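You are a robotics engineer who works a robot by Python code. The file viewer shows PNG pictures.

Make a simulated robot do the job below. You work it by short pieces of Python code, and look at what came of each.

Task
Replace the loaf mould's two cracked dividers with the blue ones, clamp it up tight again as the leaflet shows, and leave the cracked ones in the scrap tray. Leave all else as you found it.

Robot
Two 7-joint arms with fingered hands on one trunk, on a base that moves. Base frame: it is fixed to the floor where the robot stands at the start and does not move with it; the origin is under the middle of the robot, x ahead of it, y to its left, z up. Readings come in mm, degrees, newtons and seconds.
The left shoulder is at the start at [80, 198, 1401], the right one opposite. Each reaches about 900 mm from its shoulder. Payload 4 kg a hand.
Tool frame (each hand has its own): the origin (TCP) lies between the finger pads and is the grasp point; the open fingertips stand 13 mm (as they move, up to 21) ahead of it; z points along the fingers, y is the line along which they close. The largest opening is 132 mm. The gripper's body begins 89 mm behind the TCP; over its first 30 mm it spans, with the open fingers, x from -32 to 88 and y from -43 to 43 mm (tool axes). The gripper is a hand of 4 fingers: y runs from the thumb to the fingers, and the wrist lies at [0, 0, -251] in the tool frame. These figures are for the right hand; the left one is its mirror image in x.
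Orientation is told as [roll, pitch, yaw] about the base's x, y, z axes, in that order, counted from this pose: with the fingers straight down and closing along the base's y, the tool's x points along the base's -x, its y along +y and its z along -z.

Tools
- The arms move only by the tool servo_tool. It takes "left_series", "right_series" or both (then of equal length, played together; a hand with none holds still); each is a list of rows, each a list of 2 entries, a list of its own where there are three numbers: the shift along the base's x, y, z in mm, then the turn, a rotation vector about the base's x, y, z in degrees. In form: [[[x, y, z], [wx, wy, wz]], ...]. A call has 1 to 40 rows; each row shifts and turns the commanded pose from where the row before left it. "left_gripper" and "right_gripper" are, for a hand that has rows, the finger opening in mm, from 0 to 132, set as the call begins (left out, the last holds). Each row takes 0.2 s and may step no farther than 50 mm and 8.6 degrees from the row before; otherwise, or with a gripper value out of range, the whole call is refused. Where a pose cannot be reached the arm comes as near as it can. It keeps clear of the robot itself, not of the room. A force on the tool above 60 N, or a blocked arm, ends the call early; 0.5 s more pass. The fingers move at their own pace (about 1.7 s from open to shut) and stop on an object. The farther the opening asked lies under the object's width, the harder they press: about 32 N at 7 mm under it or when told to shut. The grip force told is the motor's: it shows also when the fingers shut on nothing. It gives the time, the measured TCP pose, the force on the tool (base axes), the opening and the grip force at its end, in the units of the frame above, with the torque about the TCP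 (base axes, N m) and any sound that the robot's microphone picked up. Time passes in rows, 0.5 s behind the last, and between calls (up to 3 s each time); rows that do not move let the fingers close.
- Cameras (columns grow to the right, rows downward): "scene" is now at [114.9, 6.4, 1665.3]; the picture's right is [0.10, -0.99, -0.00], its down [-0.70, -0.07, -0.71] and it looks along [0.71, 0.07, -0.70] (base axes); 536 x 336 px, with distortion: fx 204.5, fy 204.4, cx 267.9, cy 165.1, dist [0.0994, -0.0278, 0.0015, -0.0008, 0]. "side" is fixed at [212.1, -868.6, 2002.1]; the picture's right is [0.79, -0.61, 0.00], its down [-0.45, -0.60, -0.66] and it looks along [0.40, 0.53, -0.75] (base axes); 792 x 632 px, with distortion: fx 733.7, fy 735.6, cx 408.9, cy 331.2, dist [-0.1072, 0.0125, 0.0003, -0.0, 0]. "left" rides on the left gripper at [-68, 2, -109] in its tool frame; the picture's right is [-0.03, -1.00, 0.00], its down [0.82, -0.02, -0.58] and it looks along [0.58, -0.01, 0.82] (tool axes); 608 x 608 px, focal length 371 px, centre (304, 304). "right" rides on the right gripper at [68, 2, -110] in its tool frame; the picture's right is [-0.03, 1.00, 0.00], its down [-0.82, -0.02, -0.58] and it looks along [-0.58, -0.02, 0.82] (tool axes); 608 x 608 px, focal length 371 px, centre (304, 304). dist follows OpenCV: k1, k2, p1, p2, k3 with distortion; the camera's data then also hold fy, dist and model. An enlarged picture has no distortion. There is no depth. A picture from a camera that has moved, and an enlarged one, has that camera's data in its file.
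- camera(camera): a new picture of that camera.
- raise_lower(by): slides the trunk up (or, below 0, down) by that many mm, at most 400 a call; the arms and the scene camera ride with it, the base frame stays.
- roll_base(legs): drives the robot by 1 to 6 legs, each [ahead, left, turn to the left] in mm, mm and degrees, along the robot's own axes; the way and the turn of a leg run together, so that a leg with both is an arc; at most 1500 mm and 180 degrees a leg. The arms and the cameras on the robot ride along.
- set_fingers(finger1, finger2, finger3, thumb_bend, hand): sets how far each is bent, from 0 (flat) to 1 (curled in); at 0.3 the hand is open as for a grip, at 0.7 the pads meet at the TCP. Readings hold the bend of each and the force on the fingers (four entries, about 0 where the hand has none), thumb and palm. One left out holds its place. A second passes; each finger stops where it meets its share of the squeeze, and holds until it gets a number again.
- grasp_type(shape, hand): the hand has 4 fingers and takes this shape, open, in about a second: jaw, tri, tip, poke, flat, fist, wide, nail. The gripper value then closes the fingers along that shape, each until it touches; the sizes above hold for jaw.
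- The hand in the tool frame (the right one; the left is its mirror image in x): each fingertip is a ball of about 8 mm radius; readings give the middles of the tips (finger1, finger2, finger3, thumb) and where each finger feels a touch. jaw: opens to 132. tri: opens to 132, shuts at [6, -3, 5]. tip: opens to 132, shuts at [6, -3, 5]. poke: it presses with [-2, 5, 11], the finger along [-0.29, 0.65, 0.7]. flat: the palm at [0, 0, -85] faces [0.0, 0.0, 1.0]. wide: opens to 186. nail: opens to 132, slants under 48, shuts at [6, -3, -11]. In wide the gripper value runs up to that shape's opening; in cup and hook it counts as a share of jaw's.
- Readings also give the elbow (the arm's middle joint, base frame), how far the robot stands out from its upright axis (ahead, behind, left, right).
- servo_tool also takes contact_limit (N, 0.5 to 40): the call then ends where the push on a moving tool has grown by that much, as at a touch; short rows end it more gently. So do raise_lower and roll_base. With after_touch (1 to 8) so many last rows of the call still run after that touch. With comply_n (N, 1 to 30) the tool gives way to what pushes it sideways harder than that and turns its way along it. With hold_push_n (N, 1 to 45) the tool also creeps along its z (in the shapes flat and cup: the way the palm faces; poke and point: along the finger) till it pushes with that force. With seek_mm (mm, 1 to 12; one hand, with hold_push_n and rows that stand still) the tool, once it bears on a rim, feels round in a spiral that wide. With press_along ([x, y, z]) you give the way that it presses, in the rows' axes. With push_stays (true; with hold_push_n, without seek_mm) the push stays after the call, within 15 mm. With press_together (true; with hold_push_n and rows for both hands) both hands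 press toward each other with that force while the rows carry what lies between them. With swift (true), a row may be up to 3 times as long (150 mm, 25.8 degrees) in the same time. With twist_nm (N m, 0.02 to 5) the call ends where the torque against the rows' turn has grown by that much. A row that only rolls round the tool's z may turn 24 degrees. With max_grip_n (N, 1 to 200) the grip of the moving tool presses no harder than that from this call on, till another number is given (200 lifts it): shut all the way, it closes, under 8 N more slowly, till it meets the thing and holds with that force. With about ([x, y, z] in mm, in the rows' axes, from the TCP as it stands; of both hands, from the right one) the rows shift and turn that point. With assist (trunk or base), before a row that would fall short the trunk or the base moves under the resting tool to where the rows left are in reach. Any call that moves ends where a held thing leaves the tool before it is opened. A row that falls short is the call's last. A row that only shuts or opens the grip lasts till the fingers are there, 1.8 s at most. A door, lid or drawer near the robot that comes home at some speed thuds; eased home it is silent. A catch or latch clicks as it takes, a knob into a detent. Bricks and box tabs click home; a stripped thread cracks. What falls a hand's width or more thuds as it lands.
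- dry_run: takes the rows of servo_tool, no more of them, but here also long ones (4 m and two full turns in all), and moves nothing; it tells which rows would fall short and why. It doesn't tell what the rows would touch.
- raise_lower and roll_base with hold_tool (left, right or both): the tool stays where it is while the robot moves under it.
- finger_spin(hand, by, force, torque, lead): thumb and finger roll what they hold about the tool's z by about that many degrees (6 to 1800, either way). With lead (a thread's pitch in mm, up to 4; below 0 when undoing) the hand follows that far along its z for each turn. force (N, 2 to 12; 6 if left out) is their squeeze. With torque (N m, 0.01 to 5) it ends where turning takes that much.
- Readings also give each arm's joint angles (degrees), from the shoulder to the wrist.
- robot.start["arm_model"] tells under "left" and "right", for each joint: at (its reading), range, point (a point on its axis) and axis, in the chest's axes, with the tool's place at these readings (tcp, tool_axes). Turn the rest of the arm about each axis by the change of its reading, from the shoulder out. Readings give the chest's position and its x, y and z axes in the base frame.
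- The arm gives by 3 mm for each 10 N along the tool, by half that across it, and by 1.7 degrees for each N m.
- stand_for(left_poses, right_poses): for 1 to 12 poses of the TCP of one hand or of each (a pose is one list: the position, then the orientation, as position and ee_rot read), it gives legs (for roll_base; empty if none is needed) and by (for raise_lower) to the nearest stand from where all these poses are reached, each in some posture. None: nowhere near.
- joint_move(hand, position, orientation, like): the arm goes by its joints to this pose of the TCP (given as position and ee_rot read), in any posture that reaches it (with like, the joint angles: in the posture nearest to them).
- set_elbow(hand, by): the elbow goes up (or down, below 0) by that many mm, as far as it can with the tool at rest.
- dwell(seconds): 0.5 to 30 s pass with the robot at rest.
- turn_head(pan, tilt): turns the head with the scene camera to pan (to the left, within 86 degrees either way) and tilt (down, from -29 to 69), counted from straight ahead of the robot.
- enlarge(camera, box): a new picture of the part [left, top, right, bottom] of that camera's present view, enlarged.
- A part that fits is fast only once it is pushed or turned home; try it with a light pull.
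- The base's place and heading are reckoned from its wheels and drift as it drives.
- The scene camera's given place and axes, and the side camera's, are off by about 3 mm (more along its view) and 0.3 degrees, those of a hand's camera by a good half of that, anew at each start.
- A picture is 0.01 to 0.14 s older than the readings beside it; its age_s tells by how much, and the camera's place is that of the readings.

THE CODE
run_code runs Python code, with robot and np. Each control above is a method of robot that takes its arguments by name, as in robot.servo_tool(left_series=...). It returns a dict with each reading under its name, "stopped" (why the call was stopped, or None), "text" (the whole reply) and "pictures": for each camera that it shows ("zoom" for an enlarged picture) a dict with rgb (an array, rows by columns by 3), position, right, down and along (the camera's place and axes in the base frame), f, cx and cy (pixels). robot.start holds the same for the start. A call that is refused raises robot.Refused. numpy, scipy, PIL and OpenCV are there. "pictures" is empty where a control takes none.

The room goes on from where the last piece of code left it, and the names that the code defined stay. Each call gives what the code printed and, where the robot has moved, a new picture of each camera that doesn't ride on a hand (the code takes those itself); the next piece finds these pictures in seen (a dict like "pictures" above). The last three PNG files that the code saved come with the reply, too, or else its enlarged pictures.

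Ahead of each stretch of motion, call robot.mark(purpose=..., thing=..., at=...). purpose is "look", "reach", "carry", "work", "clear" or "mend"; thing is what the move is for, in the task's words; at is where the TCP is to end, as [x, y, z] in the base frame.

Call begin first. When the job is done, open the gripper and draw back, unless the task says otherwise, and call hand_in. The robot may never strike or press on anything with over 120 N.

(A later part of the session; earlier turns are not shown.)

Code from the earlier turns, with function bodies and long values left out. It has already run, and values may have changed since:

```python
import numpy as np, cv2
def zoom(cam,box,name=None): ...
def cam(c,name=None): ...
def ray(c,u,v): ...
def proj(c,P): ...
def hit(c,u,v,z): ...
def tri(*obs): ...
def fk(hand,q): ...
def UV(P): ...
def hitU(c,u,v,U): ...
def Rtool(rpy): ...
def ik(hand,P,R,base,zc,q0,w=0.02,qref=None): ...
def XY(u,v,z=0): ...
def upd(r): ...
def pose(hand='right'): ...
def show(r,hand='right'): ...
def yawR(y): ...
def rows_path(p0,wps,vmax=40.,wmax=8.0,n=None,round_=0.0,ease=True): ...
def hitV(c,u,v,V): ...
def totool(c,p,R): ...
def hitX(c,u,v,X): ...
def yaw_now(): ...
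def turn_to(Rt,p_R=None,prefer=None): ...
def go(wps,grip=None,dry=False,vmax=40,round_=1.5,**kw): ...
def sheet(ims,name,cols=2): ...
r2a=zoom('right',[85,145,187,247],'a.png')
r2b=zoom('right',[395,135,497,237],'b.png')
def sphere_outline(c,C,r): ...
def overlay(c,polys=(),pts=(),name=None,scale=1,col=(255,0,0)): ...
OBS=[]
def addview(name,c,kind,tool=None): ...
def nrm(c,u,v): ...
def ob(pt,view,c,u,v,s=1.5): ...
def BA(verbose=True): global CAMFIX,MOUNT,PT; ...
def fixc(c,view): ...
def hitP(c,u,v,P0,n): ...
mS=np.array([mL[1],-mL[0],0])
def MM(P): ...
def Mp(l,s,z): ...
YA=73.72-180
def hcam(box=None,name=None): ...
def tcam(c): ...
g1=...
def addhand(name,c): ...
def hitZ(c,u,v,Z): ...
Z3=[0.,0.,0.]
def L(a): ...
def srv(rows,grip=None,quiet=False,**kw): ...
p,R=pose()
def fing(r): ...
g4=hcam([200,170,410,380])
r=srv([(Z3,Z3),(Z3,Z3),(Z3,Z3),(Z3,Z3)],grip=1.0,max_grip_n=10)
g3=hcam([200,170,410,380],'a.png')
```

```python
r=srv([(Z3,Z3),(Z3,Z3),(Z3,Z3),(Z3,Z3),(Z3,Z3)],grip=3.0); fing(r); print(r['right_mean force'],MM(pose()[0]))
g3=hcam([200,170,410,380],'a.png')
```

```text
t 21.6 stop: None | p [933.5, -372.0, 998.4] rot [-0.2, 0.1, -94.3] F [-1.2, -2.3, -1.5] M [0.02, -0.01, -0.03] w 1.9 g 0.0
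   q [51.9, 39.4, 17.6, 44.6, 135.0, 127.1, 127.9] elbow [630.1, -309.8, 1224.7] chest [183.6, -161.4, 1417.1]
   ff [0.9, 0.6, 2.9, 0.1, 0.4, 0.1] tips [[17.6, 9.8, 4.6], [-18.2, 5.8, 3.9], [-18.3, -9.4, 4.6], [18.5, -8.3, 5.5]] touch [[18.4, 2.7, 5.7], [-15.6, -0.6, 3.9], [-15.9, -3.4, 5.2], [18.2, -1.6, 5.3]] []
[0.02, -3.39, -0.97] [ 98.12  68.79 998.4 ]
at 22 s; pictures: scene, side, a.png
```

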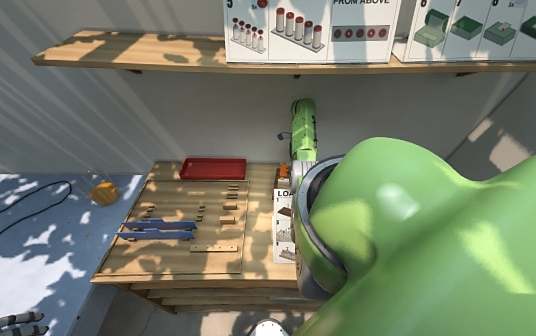

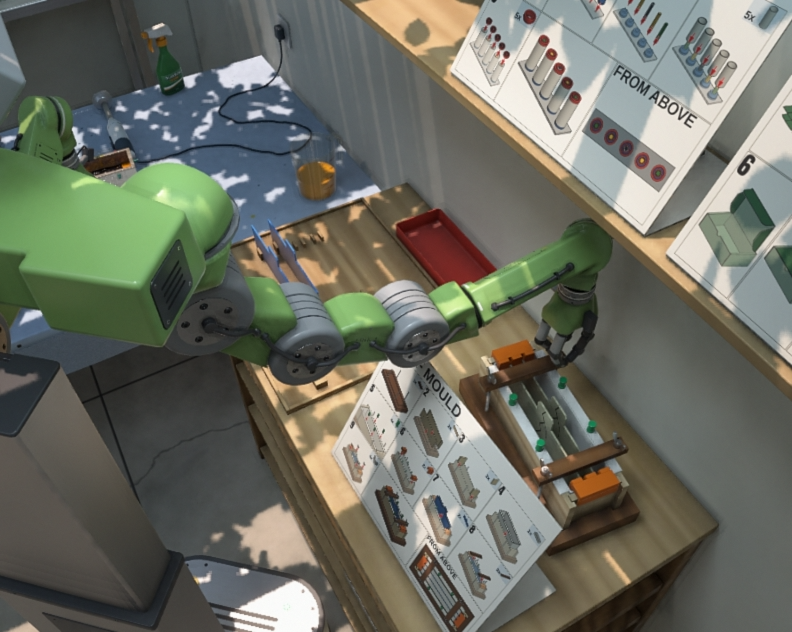

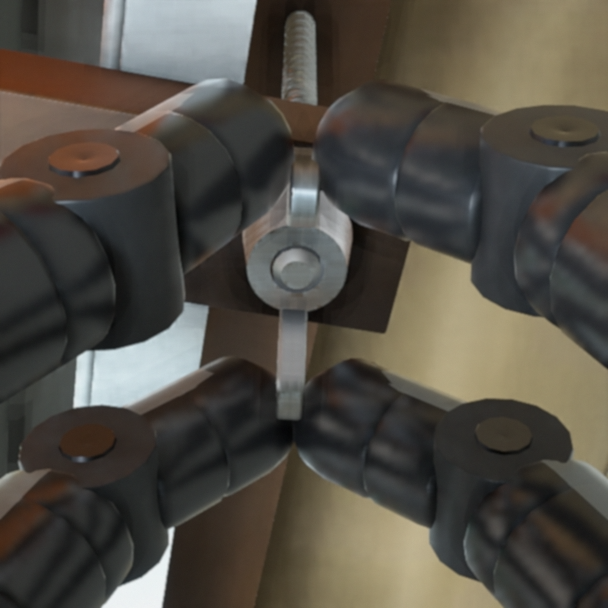

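```python
r=srv([(Z3,(0,0,21))]*8,twist_nm=0.8); fing(r); print(MM(pose()[0]))
g5=hcam([200,170,410,380],'a.png'); R4=hcam(None,'b.png')
gz=zoom('side',[500,290,620,390],'c.png')
```

```text
t 23.7 stop: None | p [934.1, -367.6, 999.0] rot [0.2, -0.2, 73.8] F [1.4, 3.7, -0.9] M [-0.02, -0.01, -0.04] w 2.0 g 0.1
   q [51.8, 35.0, 33.5, 27.3, 140.5, 118.1, -34.9] elbow [628.5, -314.5, 1255.9] chest [183.0, -159.4, 1422.9]
   ff [2.2, 2.6, 4.7, 0.0, 0.7, 0.0] tips [[16.9, 8.7, 5.4], [-18.2, 5.8, 3.9], [-17.7, -6.8, 4.9], [18.5, -8.3, 5.5]] touch [[17.8, 2.4, 5.2], [-14.8, 0.8, 4.3], [-14.8, -2.9, 3.7], [18.6, -1.3, 5.9]] []
[102.51  68.14 999.  ]
at 24 s; pictures: scene, side, a.png, b.png, c.png
```

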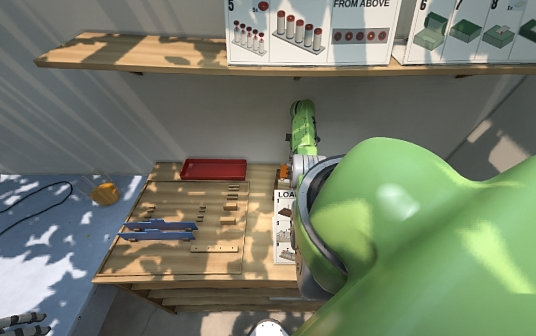

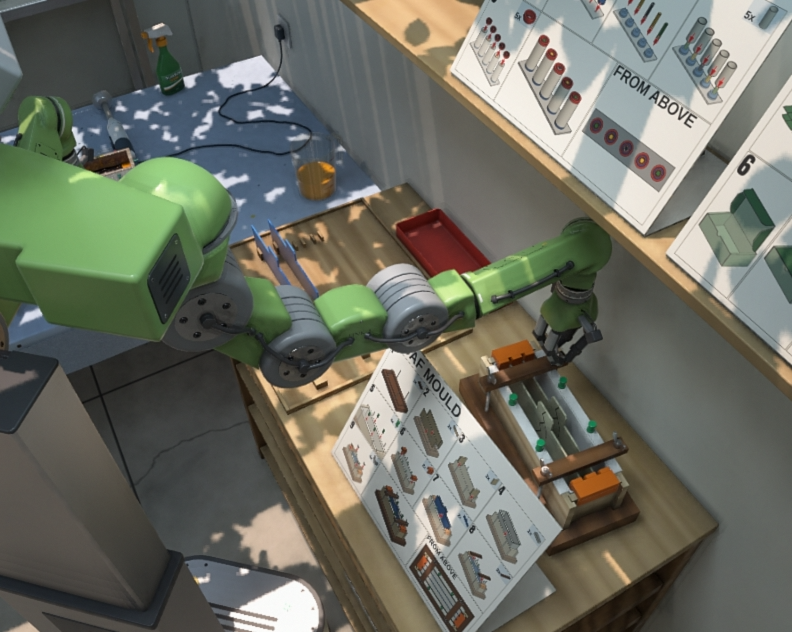

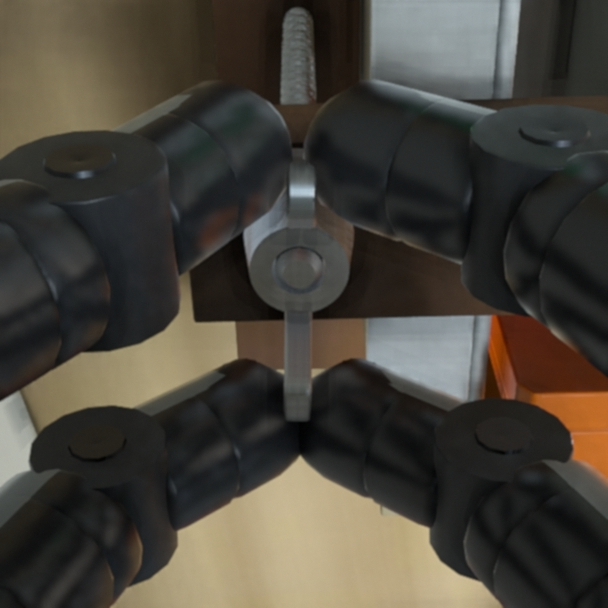

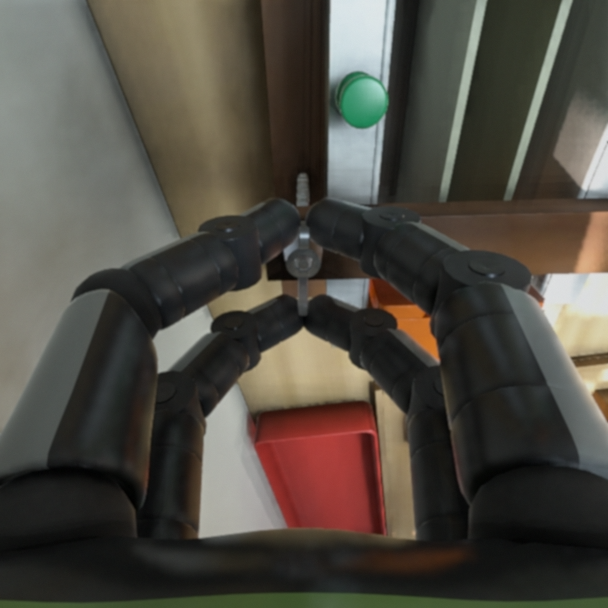

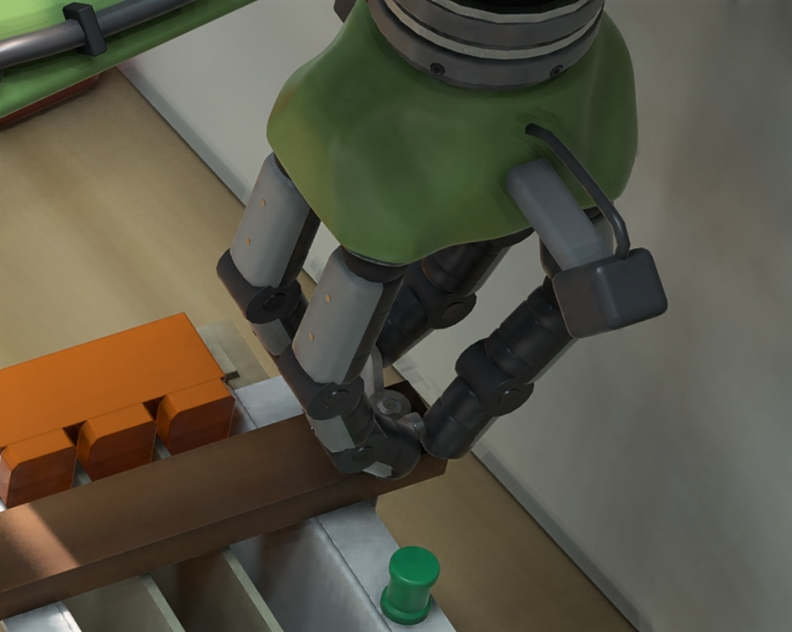

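```python
g5z=hcam([275,232,335,292])
r=srv([(Z3,Z3),(Z3,Z3)]+[(Z3,(0,0,-22.5))]*8,grip=30); fing(r); print(MM(pose()[0]))
g6=hcam([200,170,410,380]); g6z=hcam([275,232,335,292])
sheet([g1['rgb'],g6['rgb'],g5z['rgb'],g6z['rgb']],'a.png')
gz1=zoom('side',[540,335,590,375],'b.png')
```

```text
t 26.6 stop: None | p [934.9, -369.8, 999.1] rot [0.0, -0.2, -106.3] F [-0.4, 0.2, -0.4] M [-0.01, 0.04, -0.01] w 29.5 g 0.1
   q [51.7, 41.0, 12.6, 48.3, 134.7, 127.3, 139.9] elbow [633.0, -311.4, 1227.0] chest [183.2, -161.0, 1422.9]
   ff [0.0, 0.1, 0.0, 0.0, 0.0, 0.1] tips [[18.5, 22.6, 4.5], [-17.6, 22.9, 4.3], [-18.0, -23.1, 4.4], [18.3, -23.1, 6.4]] touch None []
[100.62  69.52 999.1 ]
at 27 s; pictures: scene, side, a.png, b.png
```

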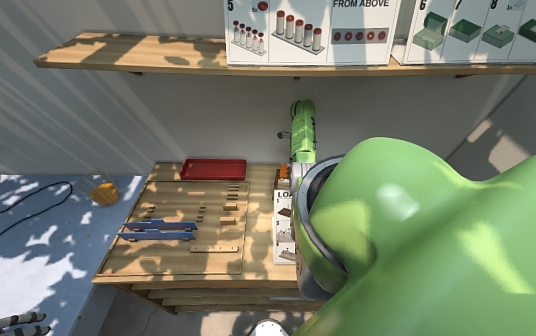

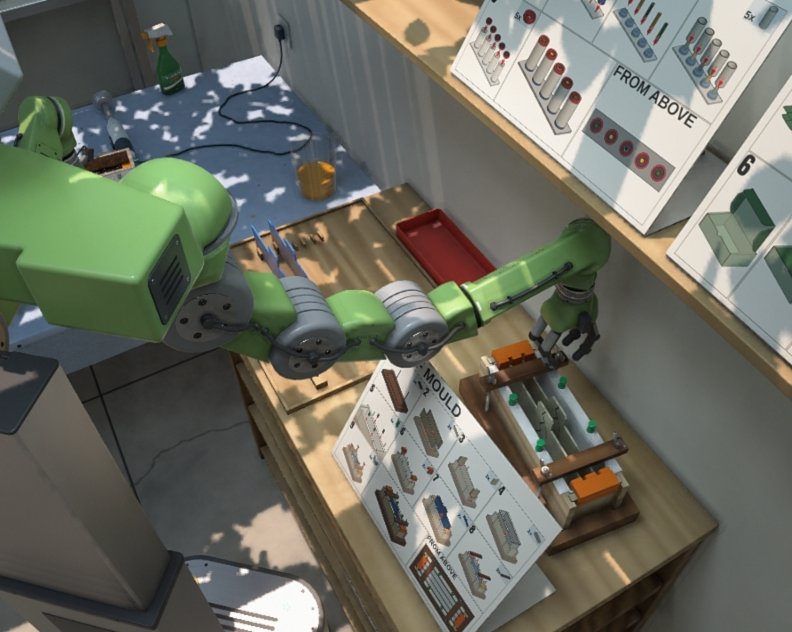

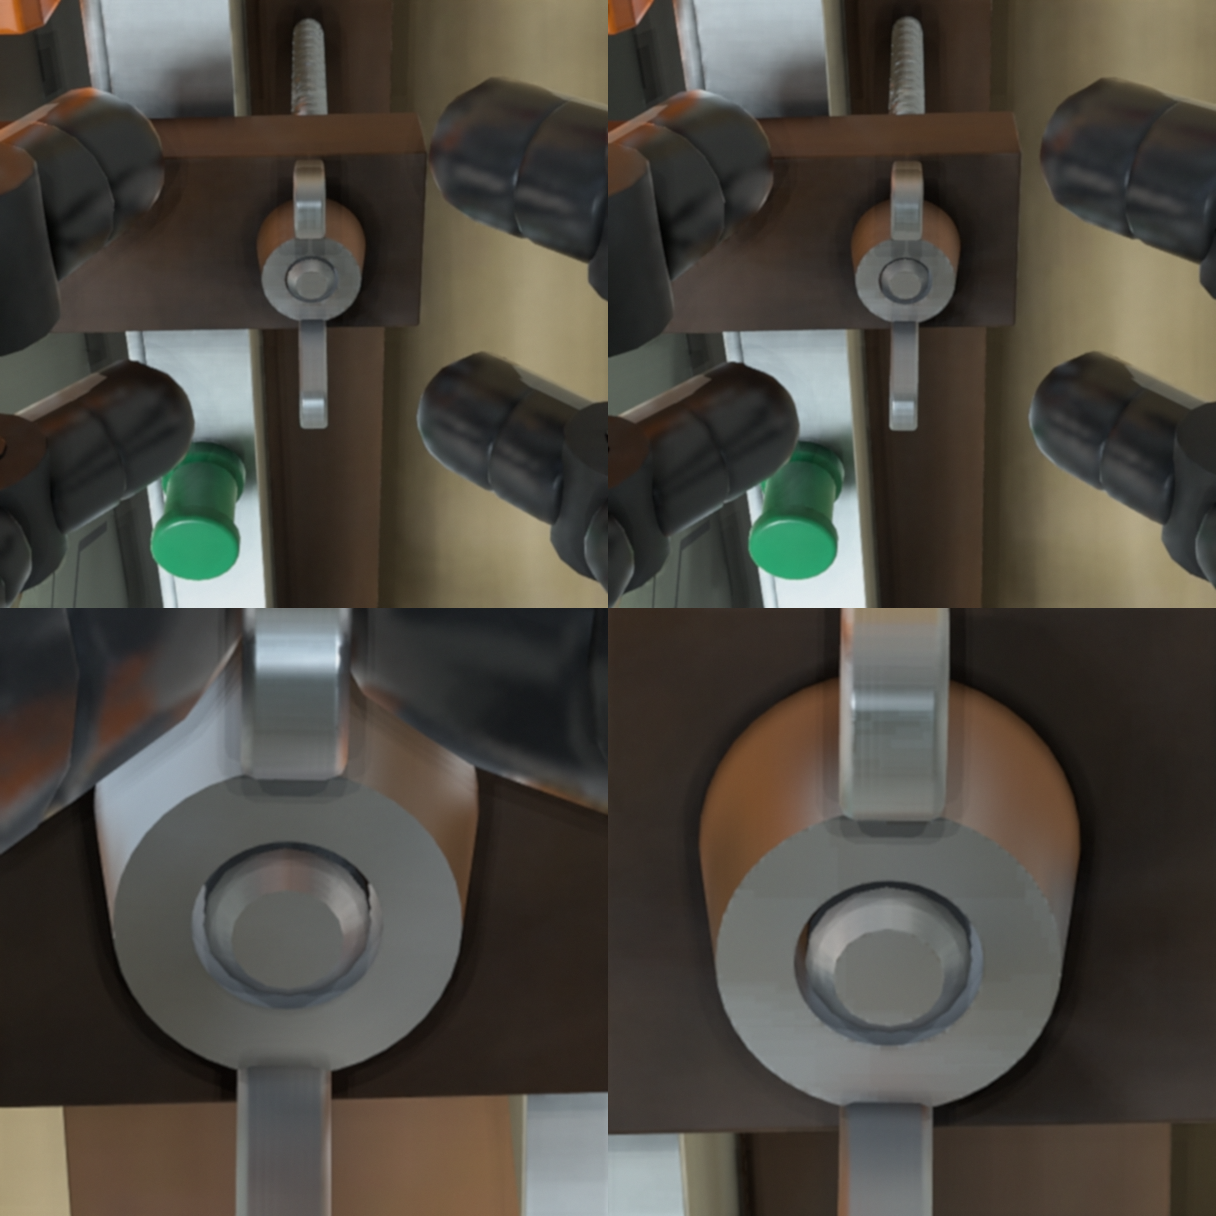

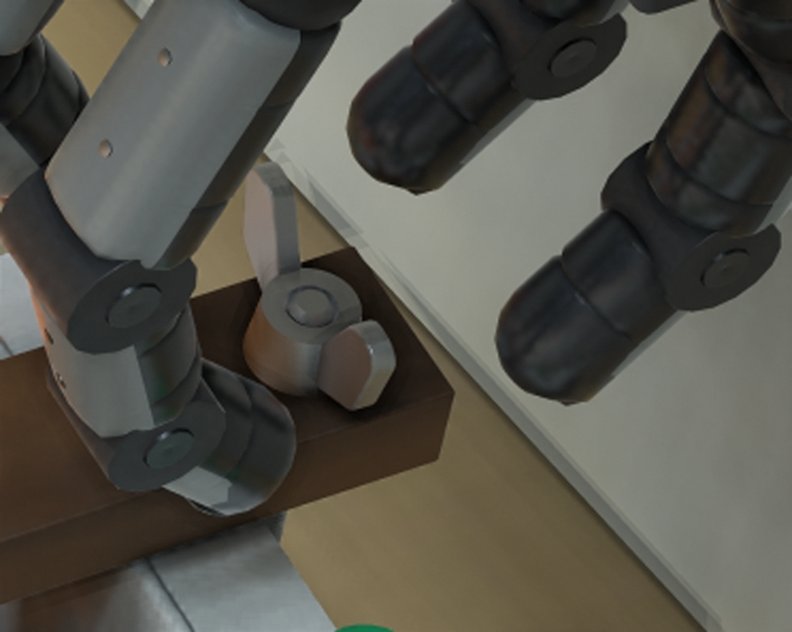

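```python
import time; t0=time.time()
robot.mark(purpose='reach',thing='far left wing nut',at=L(pose()[0]+[0,0,28]))
r=srv([((0,0,8),Z3),((0,0,13),Z3),((0,0,7),Z3)])
r=show(robot.grasp_type(shape='poke',hand='right')); fing(r); print(r['right_bend'])
print(time.time()-t0)
k1=hcam(None,'a.png'); gz=zoom('side',[490,270,630,390],'b.png')
```

```text
t 27.6 stop: None | p [932.8, -371.1, 1027.1] rot [0.0, -0.2, -106.2] F [0.5, 0.1, -0.9] M [-0.01, -0.02, 0.0] w 29.5 g 0.1
   q [51.7, 40.4, 16.5, 49.9, 129.1, 135.7, 134.1] elbow [631.0, -311.9, 1227.1] chest [184.1, -160.7, 1416.2]
t 29.2 stop: None | p [932.9, -371.3, 1026.9] rot [0.0, -0.2, -106.3] F [0.5, 0.0, 0.1] M [0.02, 0.01, 0.0] w 0.2 g 0.0
   q [51.7, 40.4, 16.5, 49.8, 129.1, 135.7, 134.1] elbow [631.0, -311.9, 1227.1] chest [184.3, -160.7, 1416.1]
   ff [0.0, 0.1, 0.1, 0.0, 0.0, 0.0] tips [[18.4, 10.1, -28.8], [-18.0, 8.2, -31.0], [-17.7, -10.2, -31.8], [1.3, 2.0, 6.1]] touch None []
[0.79, 0.81, 0.81, 0.3]
1.6512572765350342
at 29 s; pictures: scene, side, a.png, b.png
```

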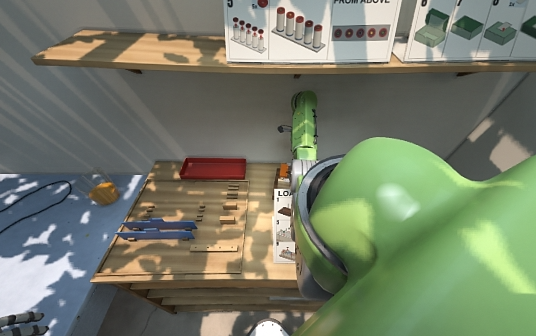

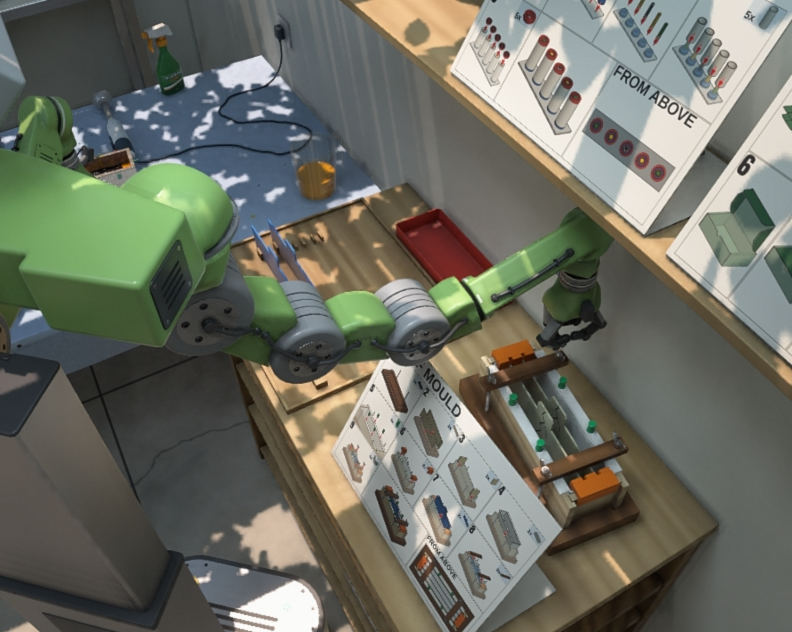

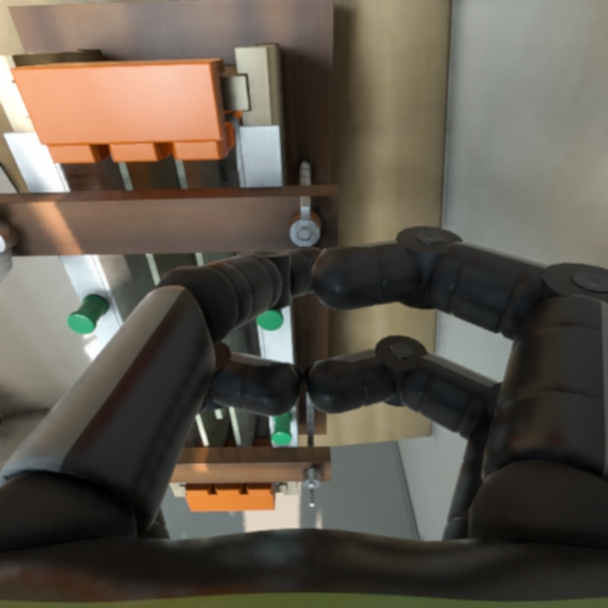

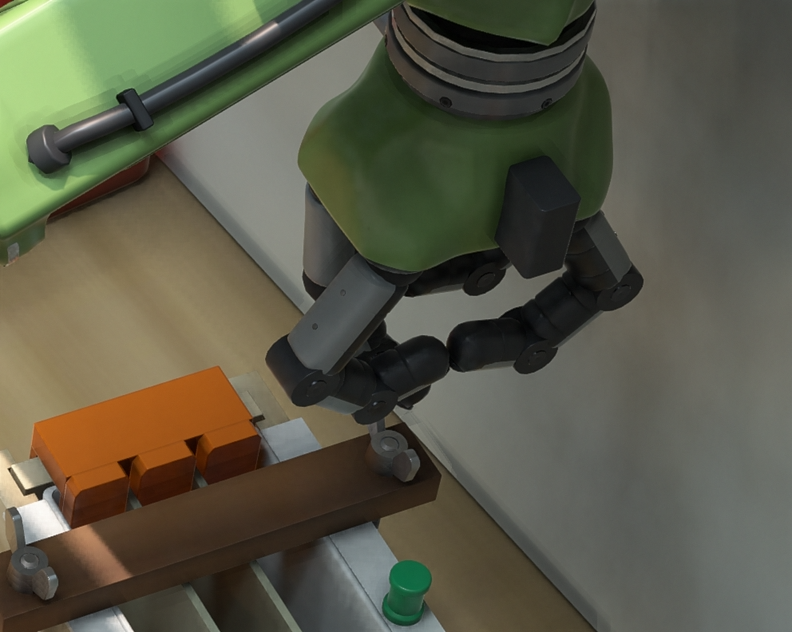

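```python
NUT={'FL':(99.3,68.1),'NL':(99.2,-68.2),'FR':(-100.0,67.5),'NR':(-100.3,-67.6)}
ZBAR=979.5
TIP=np.array([0.8,0.9,5.7])
def crank_pt(n,phi,rise,R=18.0,h=13.5):
    l,s=NUT[n]; a=np.radians(phi)
    return Mp(l+R*np.sin(a),s+R*np.cos(a),ZBAR+rise+h)-yawR(YA)@TIP
def pts_rows(p0,pts): 
    out=[];pp=np.array(p0,float)
    for p in pts: out.append((np.array(p)-pp,Z3)); pp=np.array(p)
    return out
def arc(n,phi0,phi1,rise0,step=36,R=18.0,h=13.5):
    k=int(np.ceil(abs(phi1-phi0)/step-1e-9))
    return [crank_pt(n,ph,max(0,rise0+(ph-phi0)/360),R,h) for ph in np.linspace(phi0,phi1,k+1)[1:]]
p0=pose()[0]; s0=crank_pt('FL',180,0.5)
pts=[p0+(s0-p0)*[.55,.55,.1],p0+(s0-p0)*[1,1,.35],p0+(s0-p0)*[1,1,.75],s0]+arc('FL',180,236,.5,28)+arc('FL',236,236+720,.5)
robot.mark(purpose='work',thing='far left wing nut',at=L(pts[-1]))
r=srv(pts_rows(p0,pts)); fing(r); CMD=pts[-1]; print(MM(pose()[0]),MM(CMD))
g7=hcam([200,150,410,360],'a.png'); gz=zoom('side',[520,320,600,385],'b.png')
```

```text
t 34.9 stop: None | p [921.1, -382.8, 1002.1] rot [-0.1, -0.2, -106.3] F [0.4, 0.6, -0.6] M [-0.03, -0.02, 0.01] w 0.2 g 0.1
   q [53.1, 37.9, 14.9, 53.5, 129.6, 135.0, 133.3] elbow [620.1, -318.1, 1206.5] chest [183.4, -162.7, 1410.1]
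   ff [0.0, 0.1, 0.0, 0.1, 0.0, 0.0] tips [[17.8, 11.0, -32.9], [-18.6, 10.7, -33.7], [-18.2, -11.4, -32.8], [0.3, -0.8, 5.2]] touch None []
[  84.28   59.92 1002.1 ] [  83.58   57.13 1001.2 ]
at 35 s; pictures: scene, side, a.png, b.png
```

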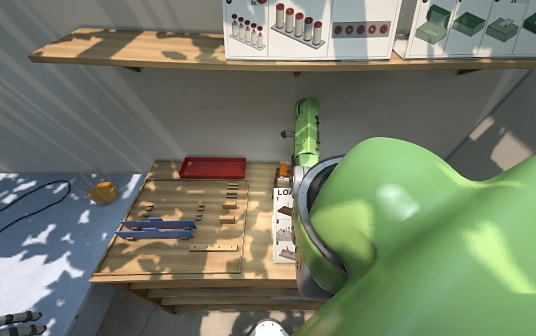

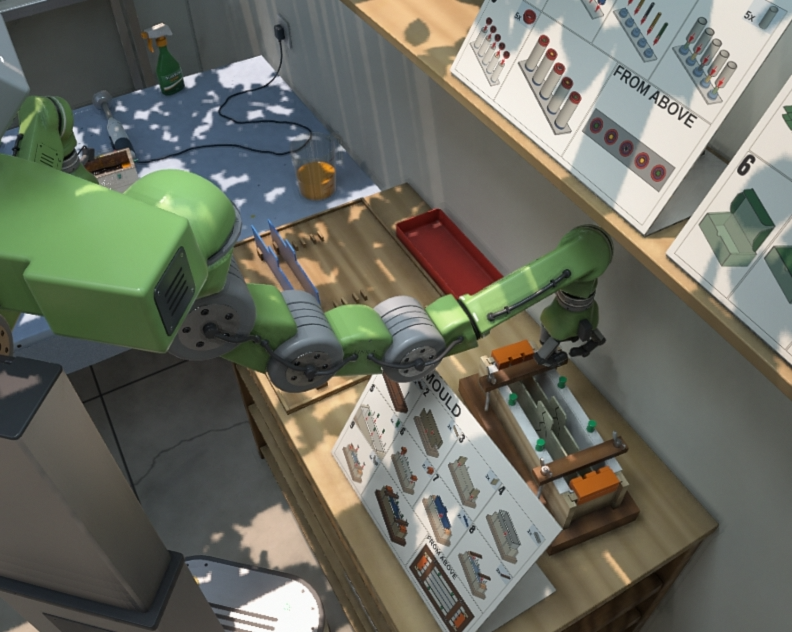

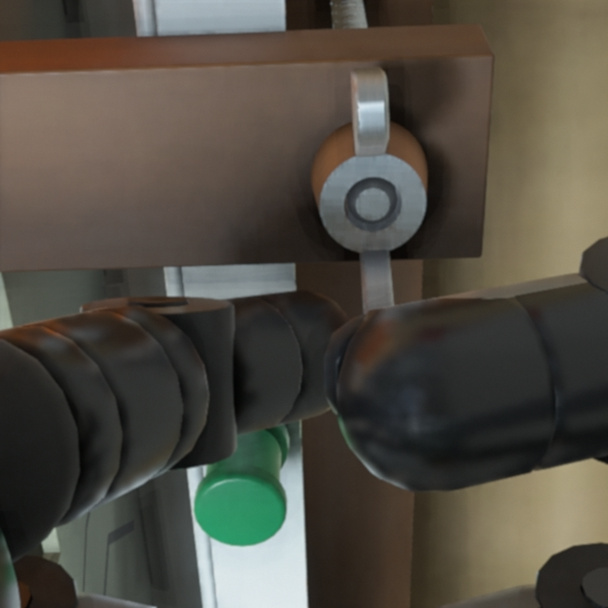

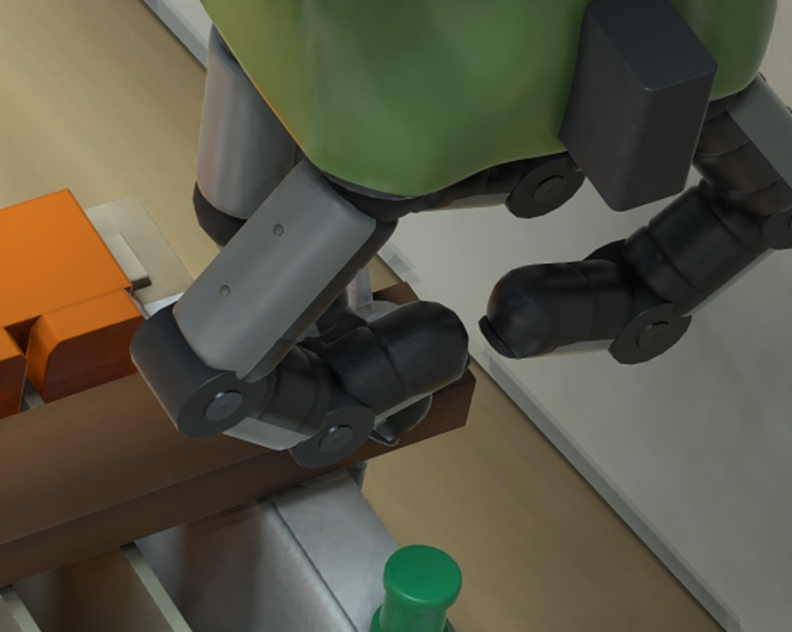

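```python
g7z=hcam([298,188,360,250],'a.png')
print(MM(hit(g7,372,205,989.2)), MM(hit(g7,481,256,ZBAR)), MM(hit(g7,494,56,ZBAR)))
r=show(robot.dwell(seconds=0.5)); print(MM(pose()[0]))
```

```text
[ 99.85  68.56 989.2 ] [ 88.27  83.54 979.5 ] [114.01  83.23 979.5 ]
t 35.4 stop: None | p [918.6, -382.3, 1001.8] rot [0.0, -0.2, -106.3] F [-0.2, 0.1, 0.5] M [-0.01, 0.02, 0.02] w 0.2 g 0.1
   q [53.2, 37.6, 15.0, 53.7, 129.5, 135.1, 133.1] elbow [620.1, -318.1, 1206.5] chest [183.7, -161.2, 1410.2]
[  84.05   57.38 1001.8 ]
at 35 s; pictures: scene, side, a.png
```

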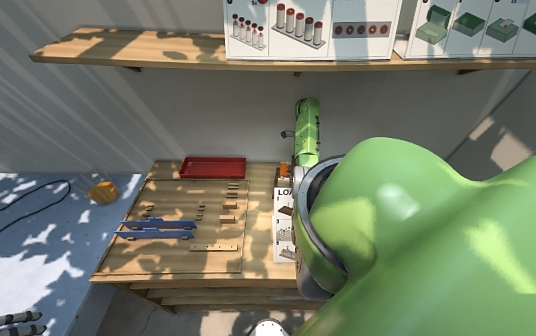

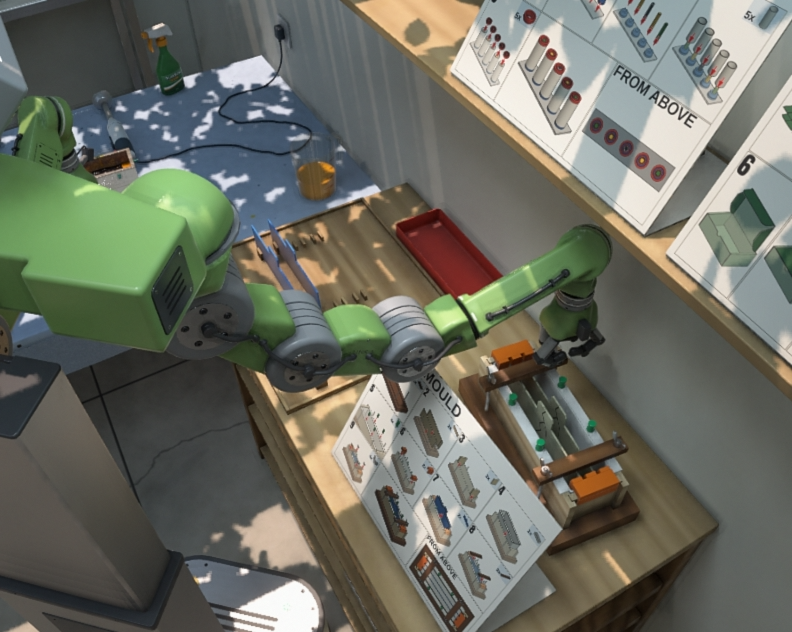

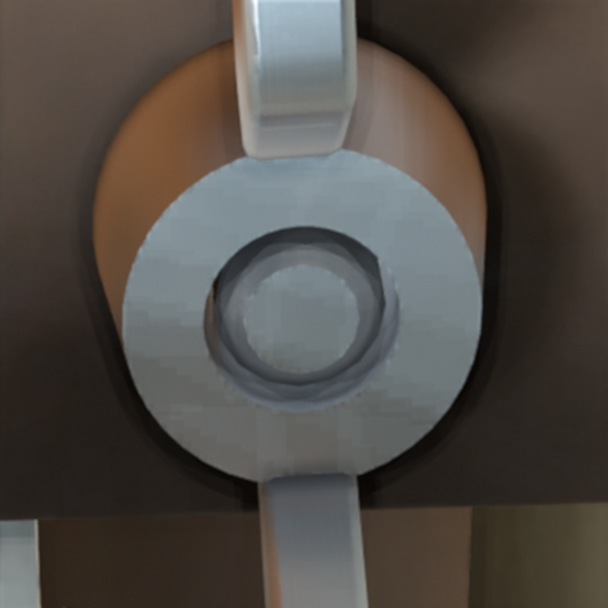

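```python
def tip_above(c,tip,hole,z=988.5):
    H=hit(c,*hole,z); o,d=ray(c,*tip)
    t=((H-o)[:2]@d[:2])/(d[:2]@d[:2]); P=o+d*t
    return round(P[2]-z,2), round(np.linalg.norm((P-H)[:2]),2)
print('orig FL',tip_above(fixc(r2b,'R2'),(317,340),(312,333)),'orig NL',tip_above(fixc(r2a,'R2'),(296,321),(303,314)))
print('half',tip_above(g6z,(281,369.5),(281,355)),'now',tip_above(g7z,(302,319),(302,319)))
def crop(c,box,s=6): 
    return cv2.resize(c['rgb'][box[1]:box[3],box[0]:box[2]],None,fx=s,fy=s,interpolation=cv2.INTER_CUBIC)
sheet([crop(g1,(250,220,370,340),5),crop(g6,(237,220,357,340),5)],'a.png')
sheet([crop(r2b,(210,230,410,430),3),crop(r2a,(200,215,400,415),3)],'b.png')
```

```text
orig FL (np.float64(1.37), np.float64(0.08)) orig NL (np.float64(1.43), np.float64(0.03))
half (np.float64(1.04), np.float64(0.01)) now (np.float64(0.0), np.float64(0.0))
at 35 s; pictures: a.png, b.png
```

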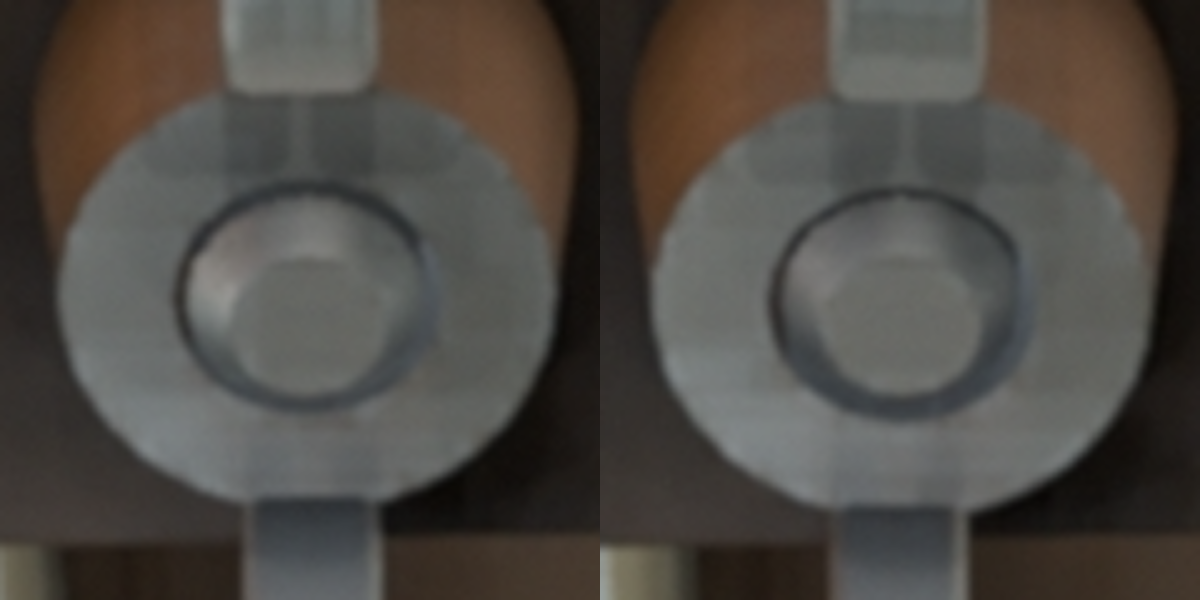

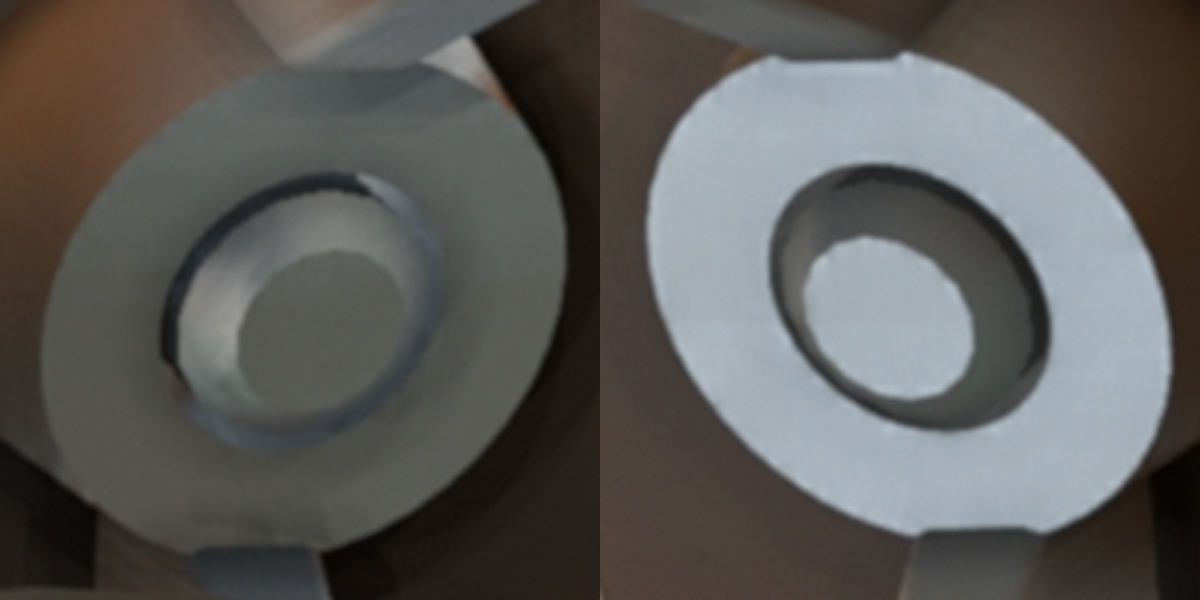

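```python
p0=pose()[0]; tgt=Mp(99.25-18.2,-16,1026)
robot.mark(purpose='reach',thing='left bar wing nuts',at=L(tgt))
wp=[(p0+[0,0,16]-3*mS,Z3),(Mp(82,35,1026),Z3),(tgt,Z3)]
go(wp,vmax=25,round_=.8)
r=show(robot.set_fingers(finger1=0.336,finger2=0.8,finger3=0.8,thumb_bend=0.336,hand='right')); fing(r); print(r['right_bend'],MM(pose()[0]))
k2=hcam(None,'a.png'); gz=zoom('side',[460,280,620,420],'b.png')
```

```text
t 37.0 stop: None | p [847.7, -363.7, 1025.5] rot [0.0, -0.2, -106.2] F [0.4, 0.4, 0.8] M [0.0, 0.01, -0.02] w 0.2 g 0.0
   q [52.9, 14.4, 38.1, 63.4, 112.9, 156.0, 116.8] elbow [560.8, -299.6, 1179.5] chest [182.0, -160.5, 1414.9]
t 38.2 stop: None | p [848.0, -363.7, 1025.9] rot [0.0, -0.2, -106.3] F [0.2, -0.2, 0.6] M [-0.03, -0.01, 0.01] w 34.1 g 0.0
   q [52.9, 14.5, 38.1, 63.3, 112.8, 156.1, 116.8] elbow [562.7, -301.3, 1176.9] chest [182.2, -160.5, 1415.1]
   ff [0.0, 0.1, 0.0, 0.0, 0.0, 0.0] tips [[17.6, 16.0, -26.3], [-17.6, 7.2, -27.0], [-18.1, -8.8, -26.1], [14.5, -15.4, 11.3]] touch None []
[0.75, 0.8, 0.8, 0.32] [  82.12  -15.61 1025.9 ]
at 38 s; pictures: scene, side, a.png, b.png
```

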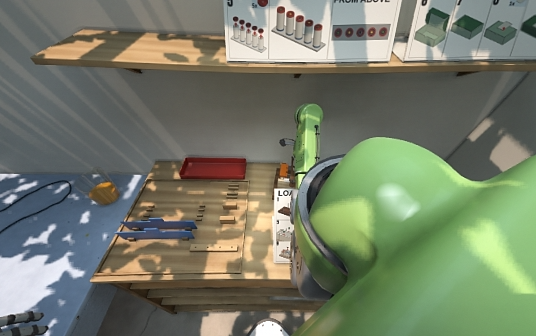

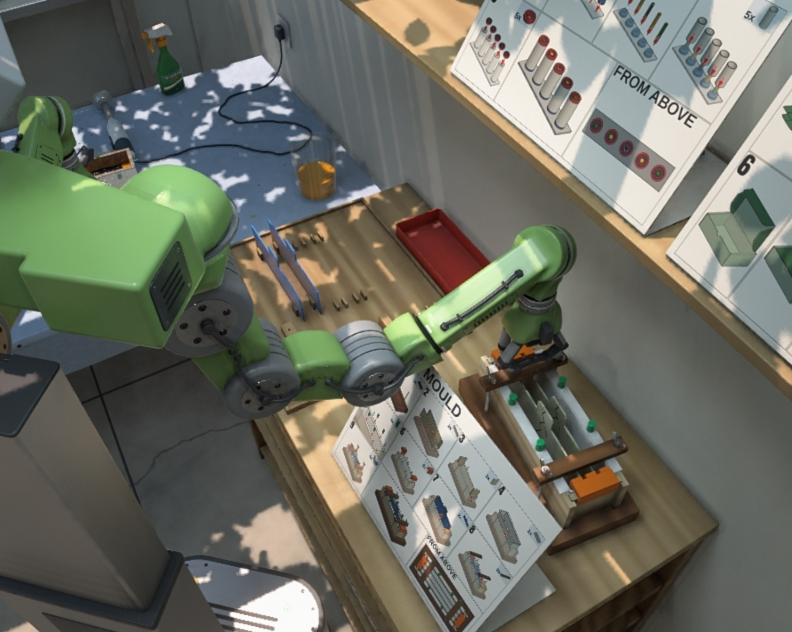

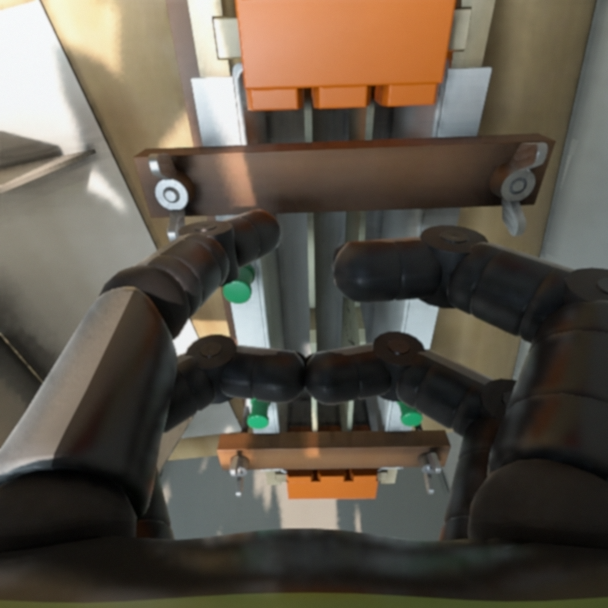

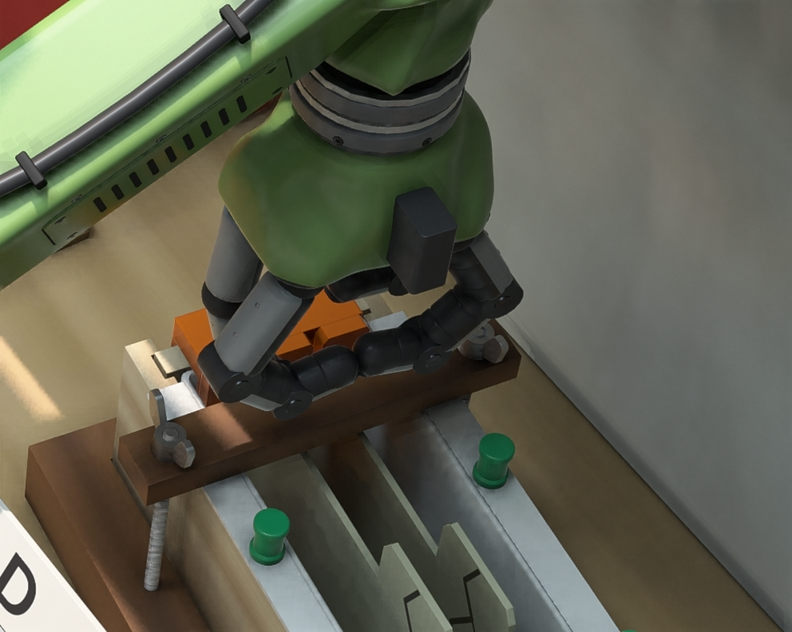

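```python
r=show(robot.dwell(seconds=1.5)); fing(r); print(r['right_bend'],r['right_shape'])
```

```text
t 39.7 stop: None | p [848.0, -363.7, 1025.9] rot [0.0, -0.2, -106.3] F [0.2, -0.3, -0.7] M [0.02, 0.01, 0.06] w 57.4 g 0.1
   q [52.9, 14.5, 38.1, 63.3, 112.8, 156.1, 116.8] elbow [562.7, -301.3, 1176.9] chest [182.2, -160.5, 1415.1]
   ff [0.0, 0.1, 0.0, 0.0, 0.0, 0.0] tips [[17.9, 21.2, -17.2], [-18.0, 5.9, -14.8], [-18.3, -6.2, -15.1], [18.0, -45.3, 11.5]] touch None []
[0.7, 0.77, 0.76, 0.32] fingers
at 40 s; pictures: scene, side
```

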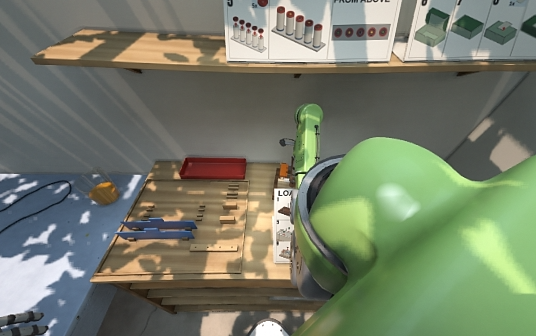

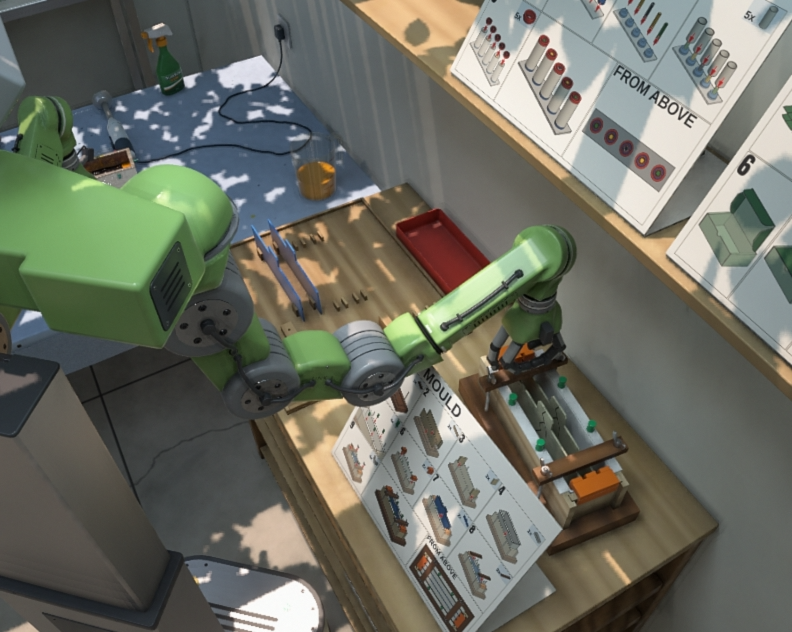

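```python
r=show(robot.set_fingers(finger2=1.0,finger3=1.0,hand='right')); fing(r); print(r['right_bend'])
r=show(robot.dwell(seconds=2)); fing(r); print(r['right_bend'],r['right_shape'])
k2=hcam(None,'a.png'); gz=zoom('side',[460,280,620,420],'b.png')
```

```text
t 41.0 stop: None | p [848.0, -363.7, 1025.9] rot [0.0, -0.2, -106.3] F [-0.1, 0.0, -0.1] M [0.03, -0.04, 0.04] w 76.8 g 0.0
   q [52.9, 14.5, 38.1, 63.3, 112.8, 156.1, 116.8] elbow [562.7, -301.3, 1176.9] chest [182.2, -160.5, 1415.1]
   ff [0.1, 0.0, 0.0, 0.0, 0.0, 0.0] tips [[17.8, 25.9, -9.0], [-17.2, 6.5, -13.7], [-17.7, -5.5, -13.9], [18.2, -63.8, 4.4]] touch None []
[0.63, 0.77, 0.76, 0.31]
t 43.0 stop: None | p [848.0, -363.7, 1025.9] rot [0.0, -0.2, -106.3] F [0.8, 0.0, 0.5] M [0.01, 0.01, 0.01] w 89.7 g 0.1
   q [52.9, 14.5, 38.1, 63.3, 112.8, 156.1, 116.8] elbow [562.7, -301.3, 1176.9] chest [182.2, -160.5, 1415.1]
   ff [0.0, 0.0, 0.0, 0.1, 0.1, 0.0] tips [[18.1, 36.0, -1.9], [-17.2, 6.5, -13.7], [-17.7, -5.5, -13.9], [17.8, -68.2, 4.6]] touch None []
[0.54, 0.77, 0.76, 0.28] fingers
at 43 s; pictures: scene, side, a.png, b.png
```

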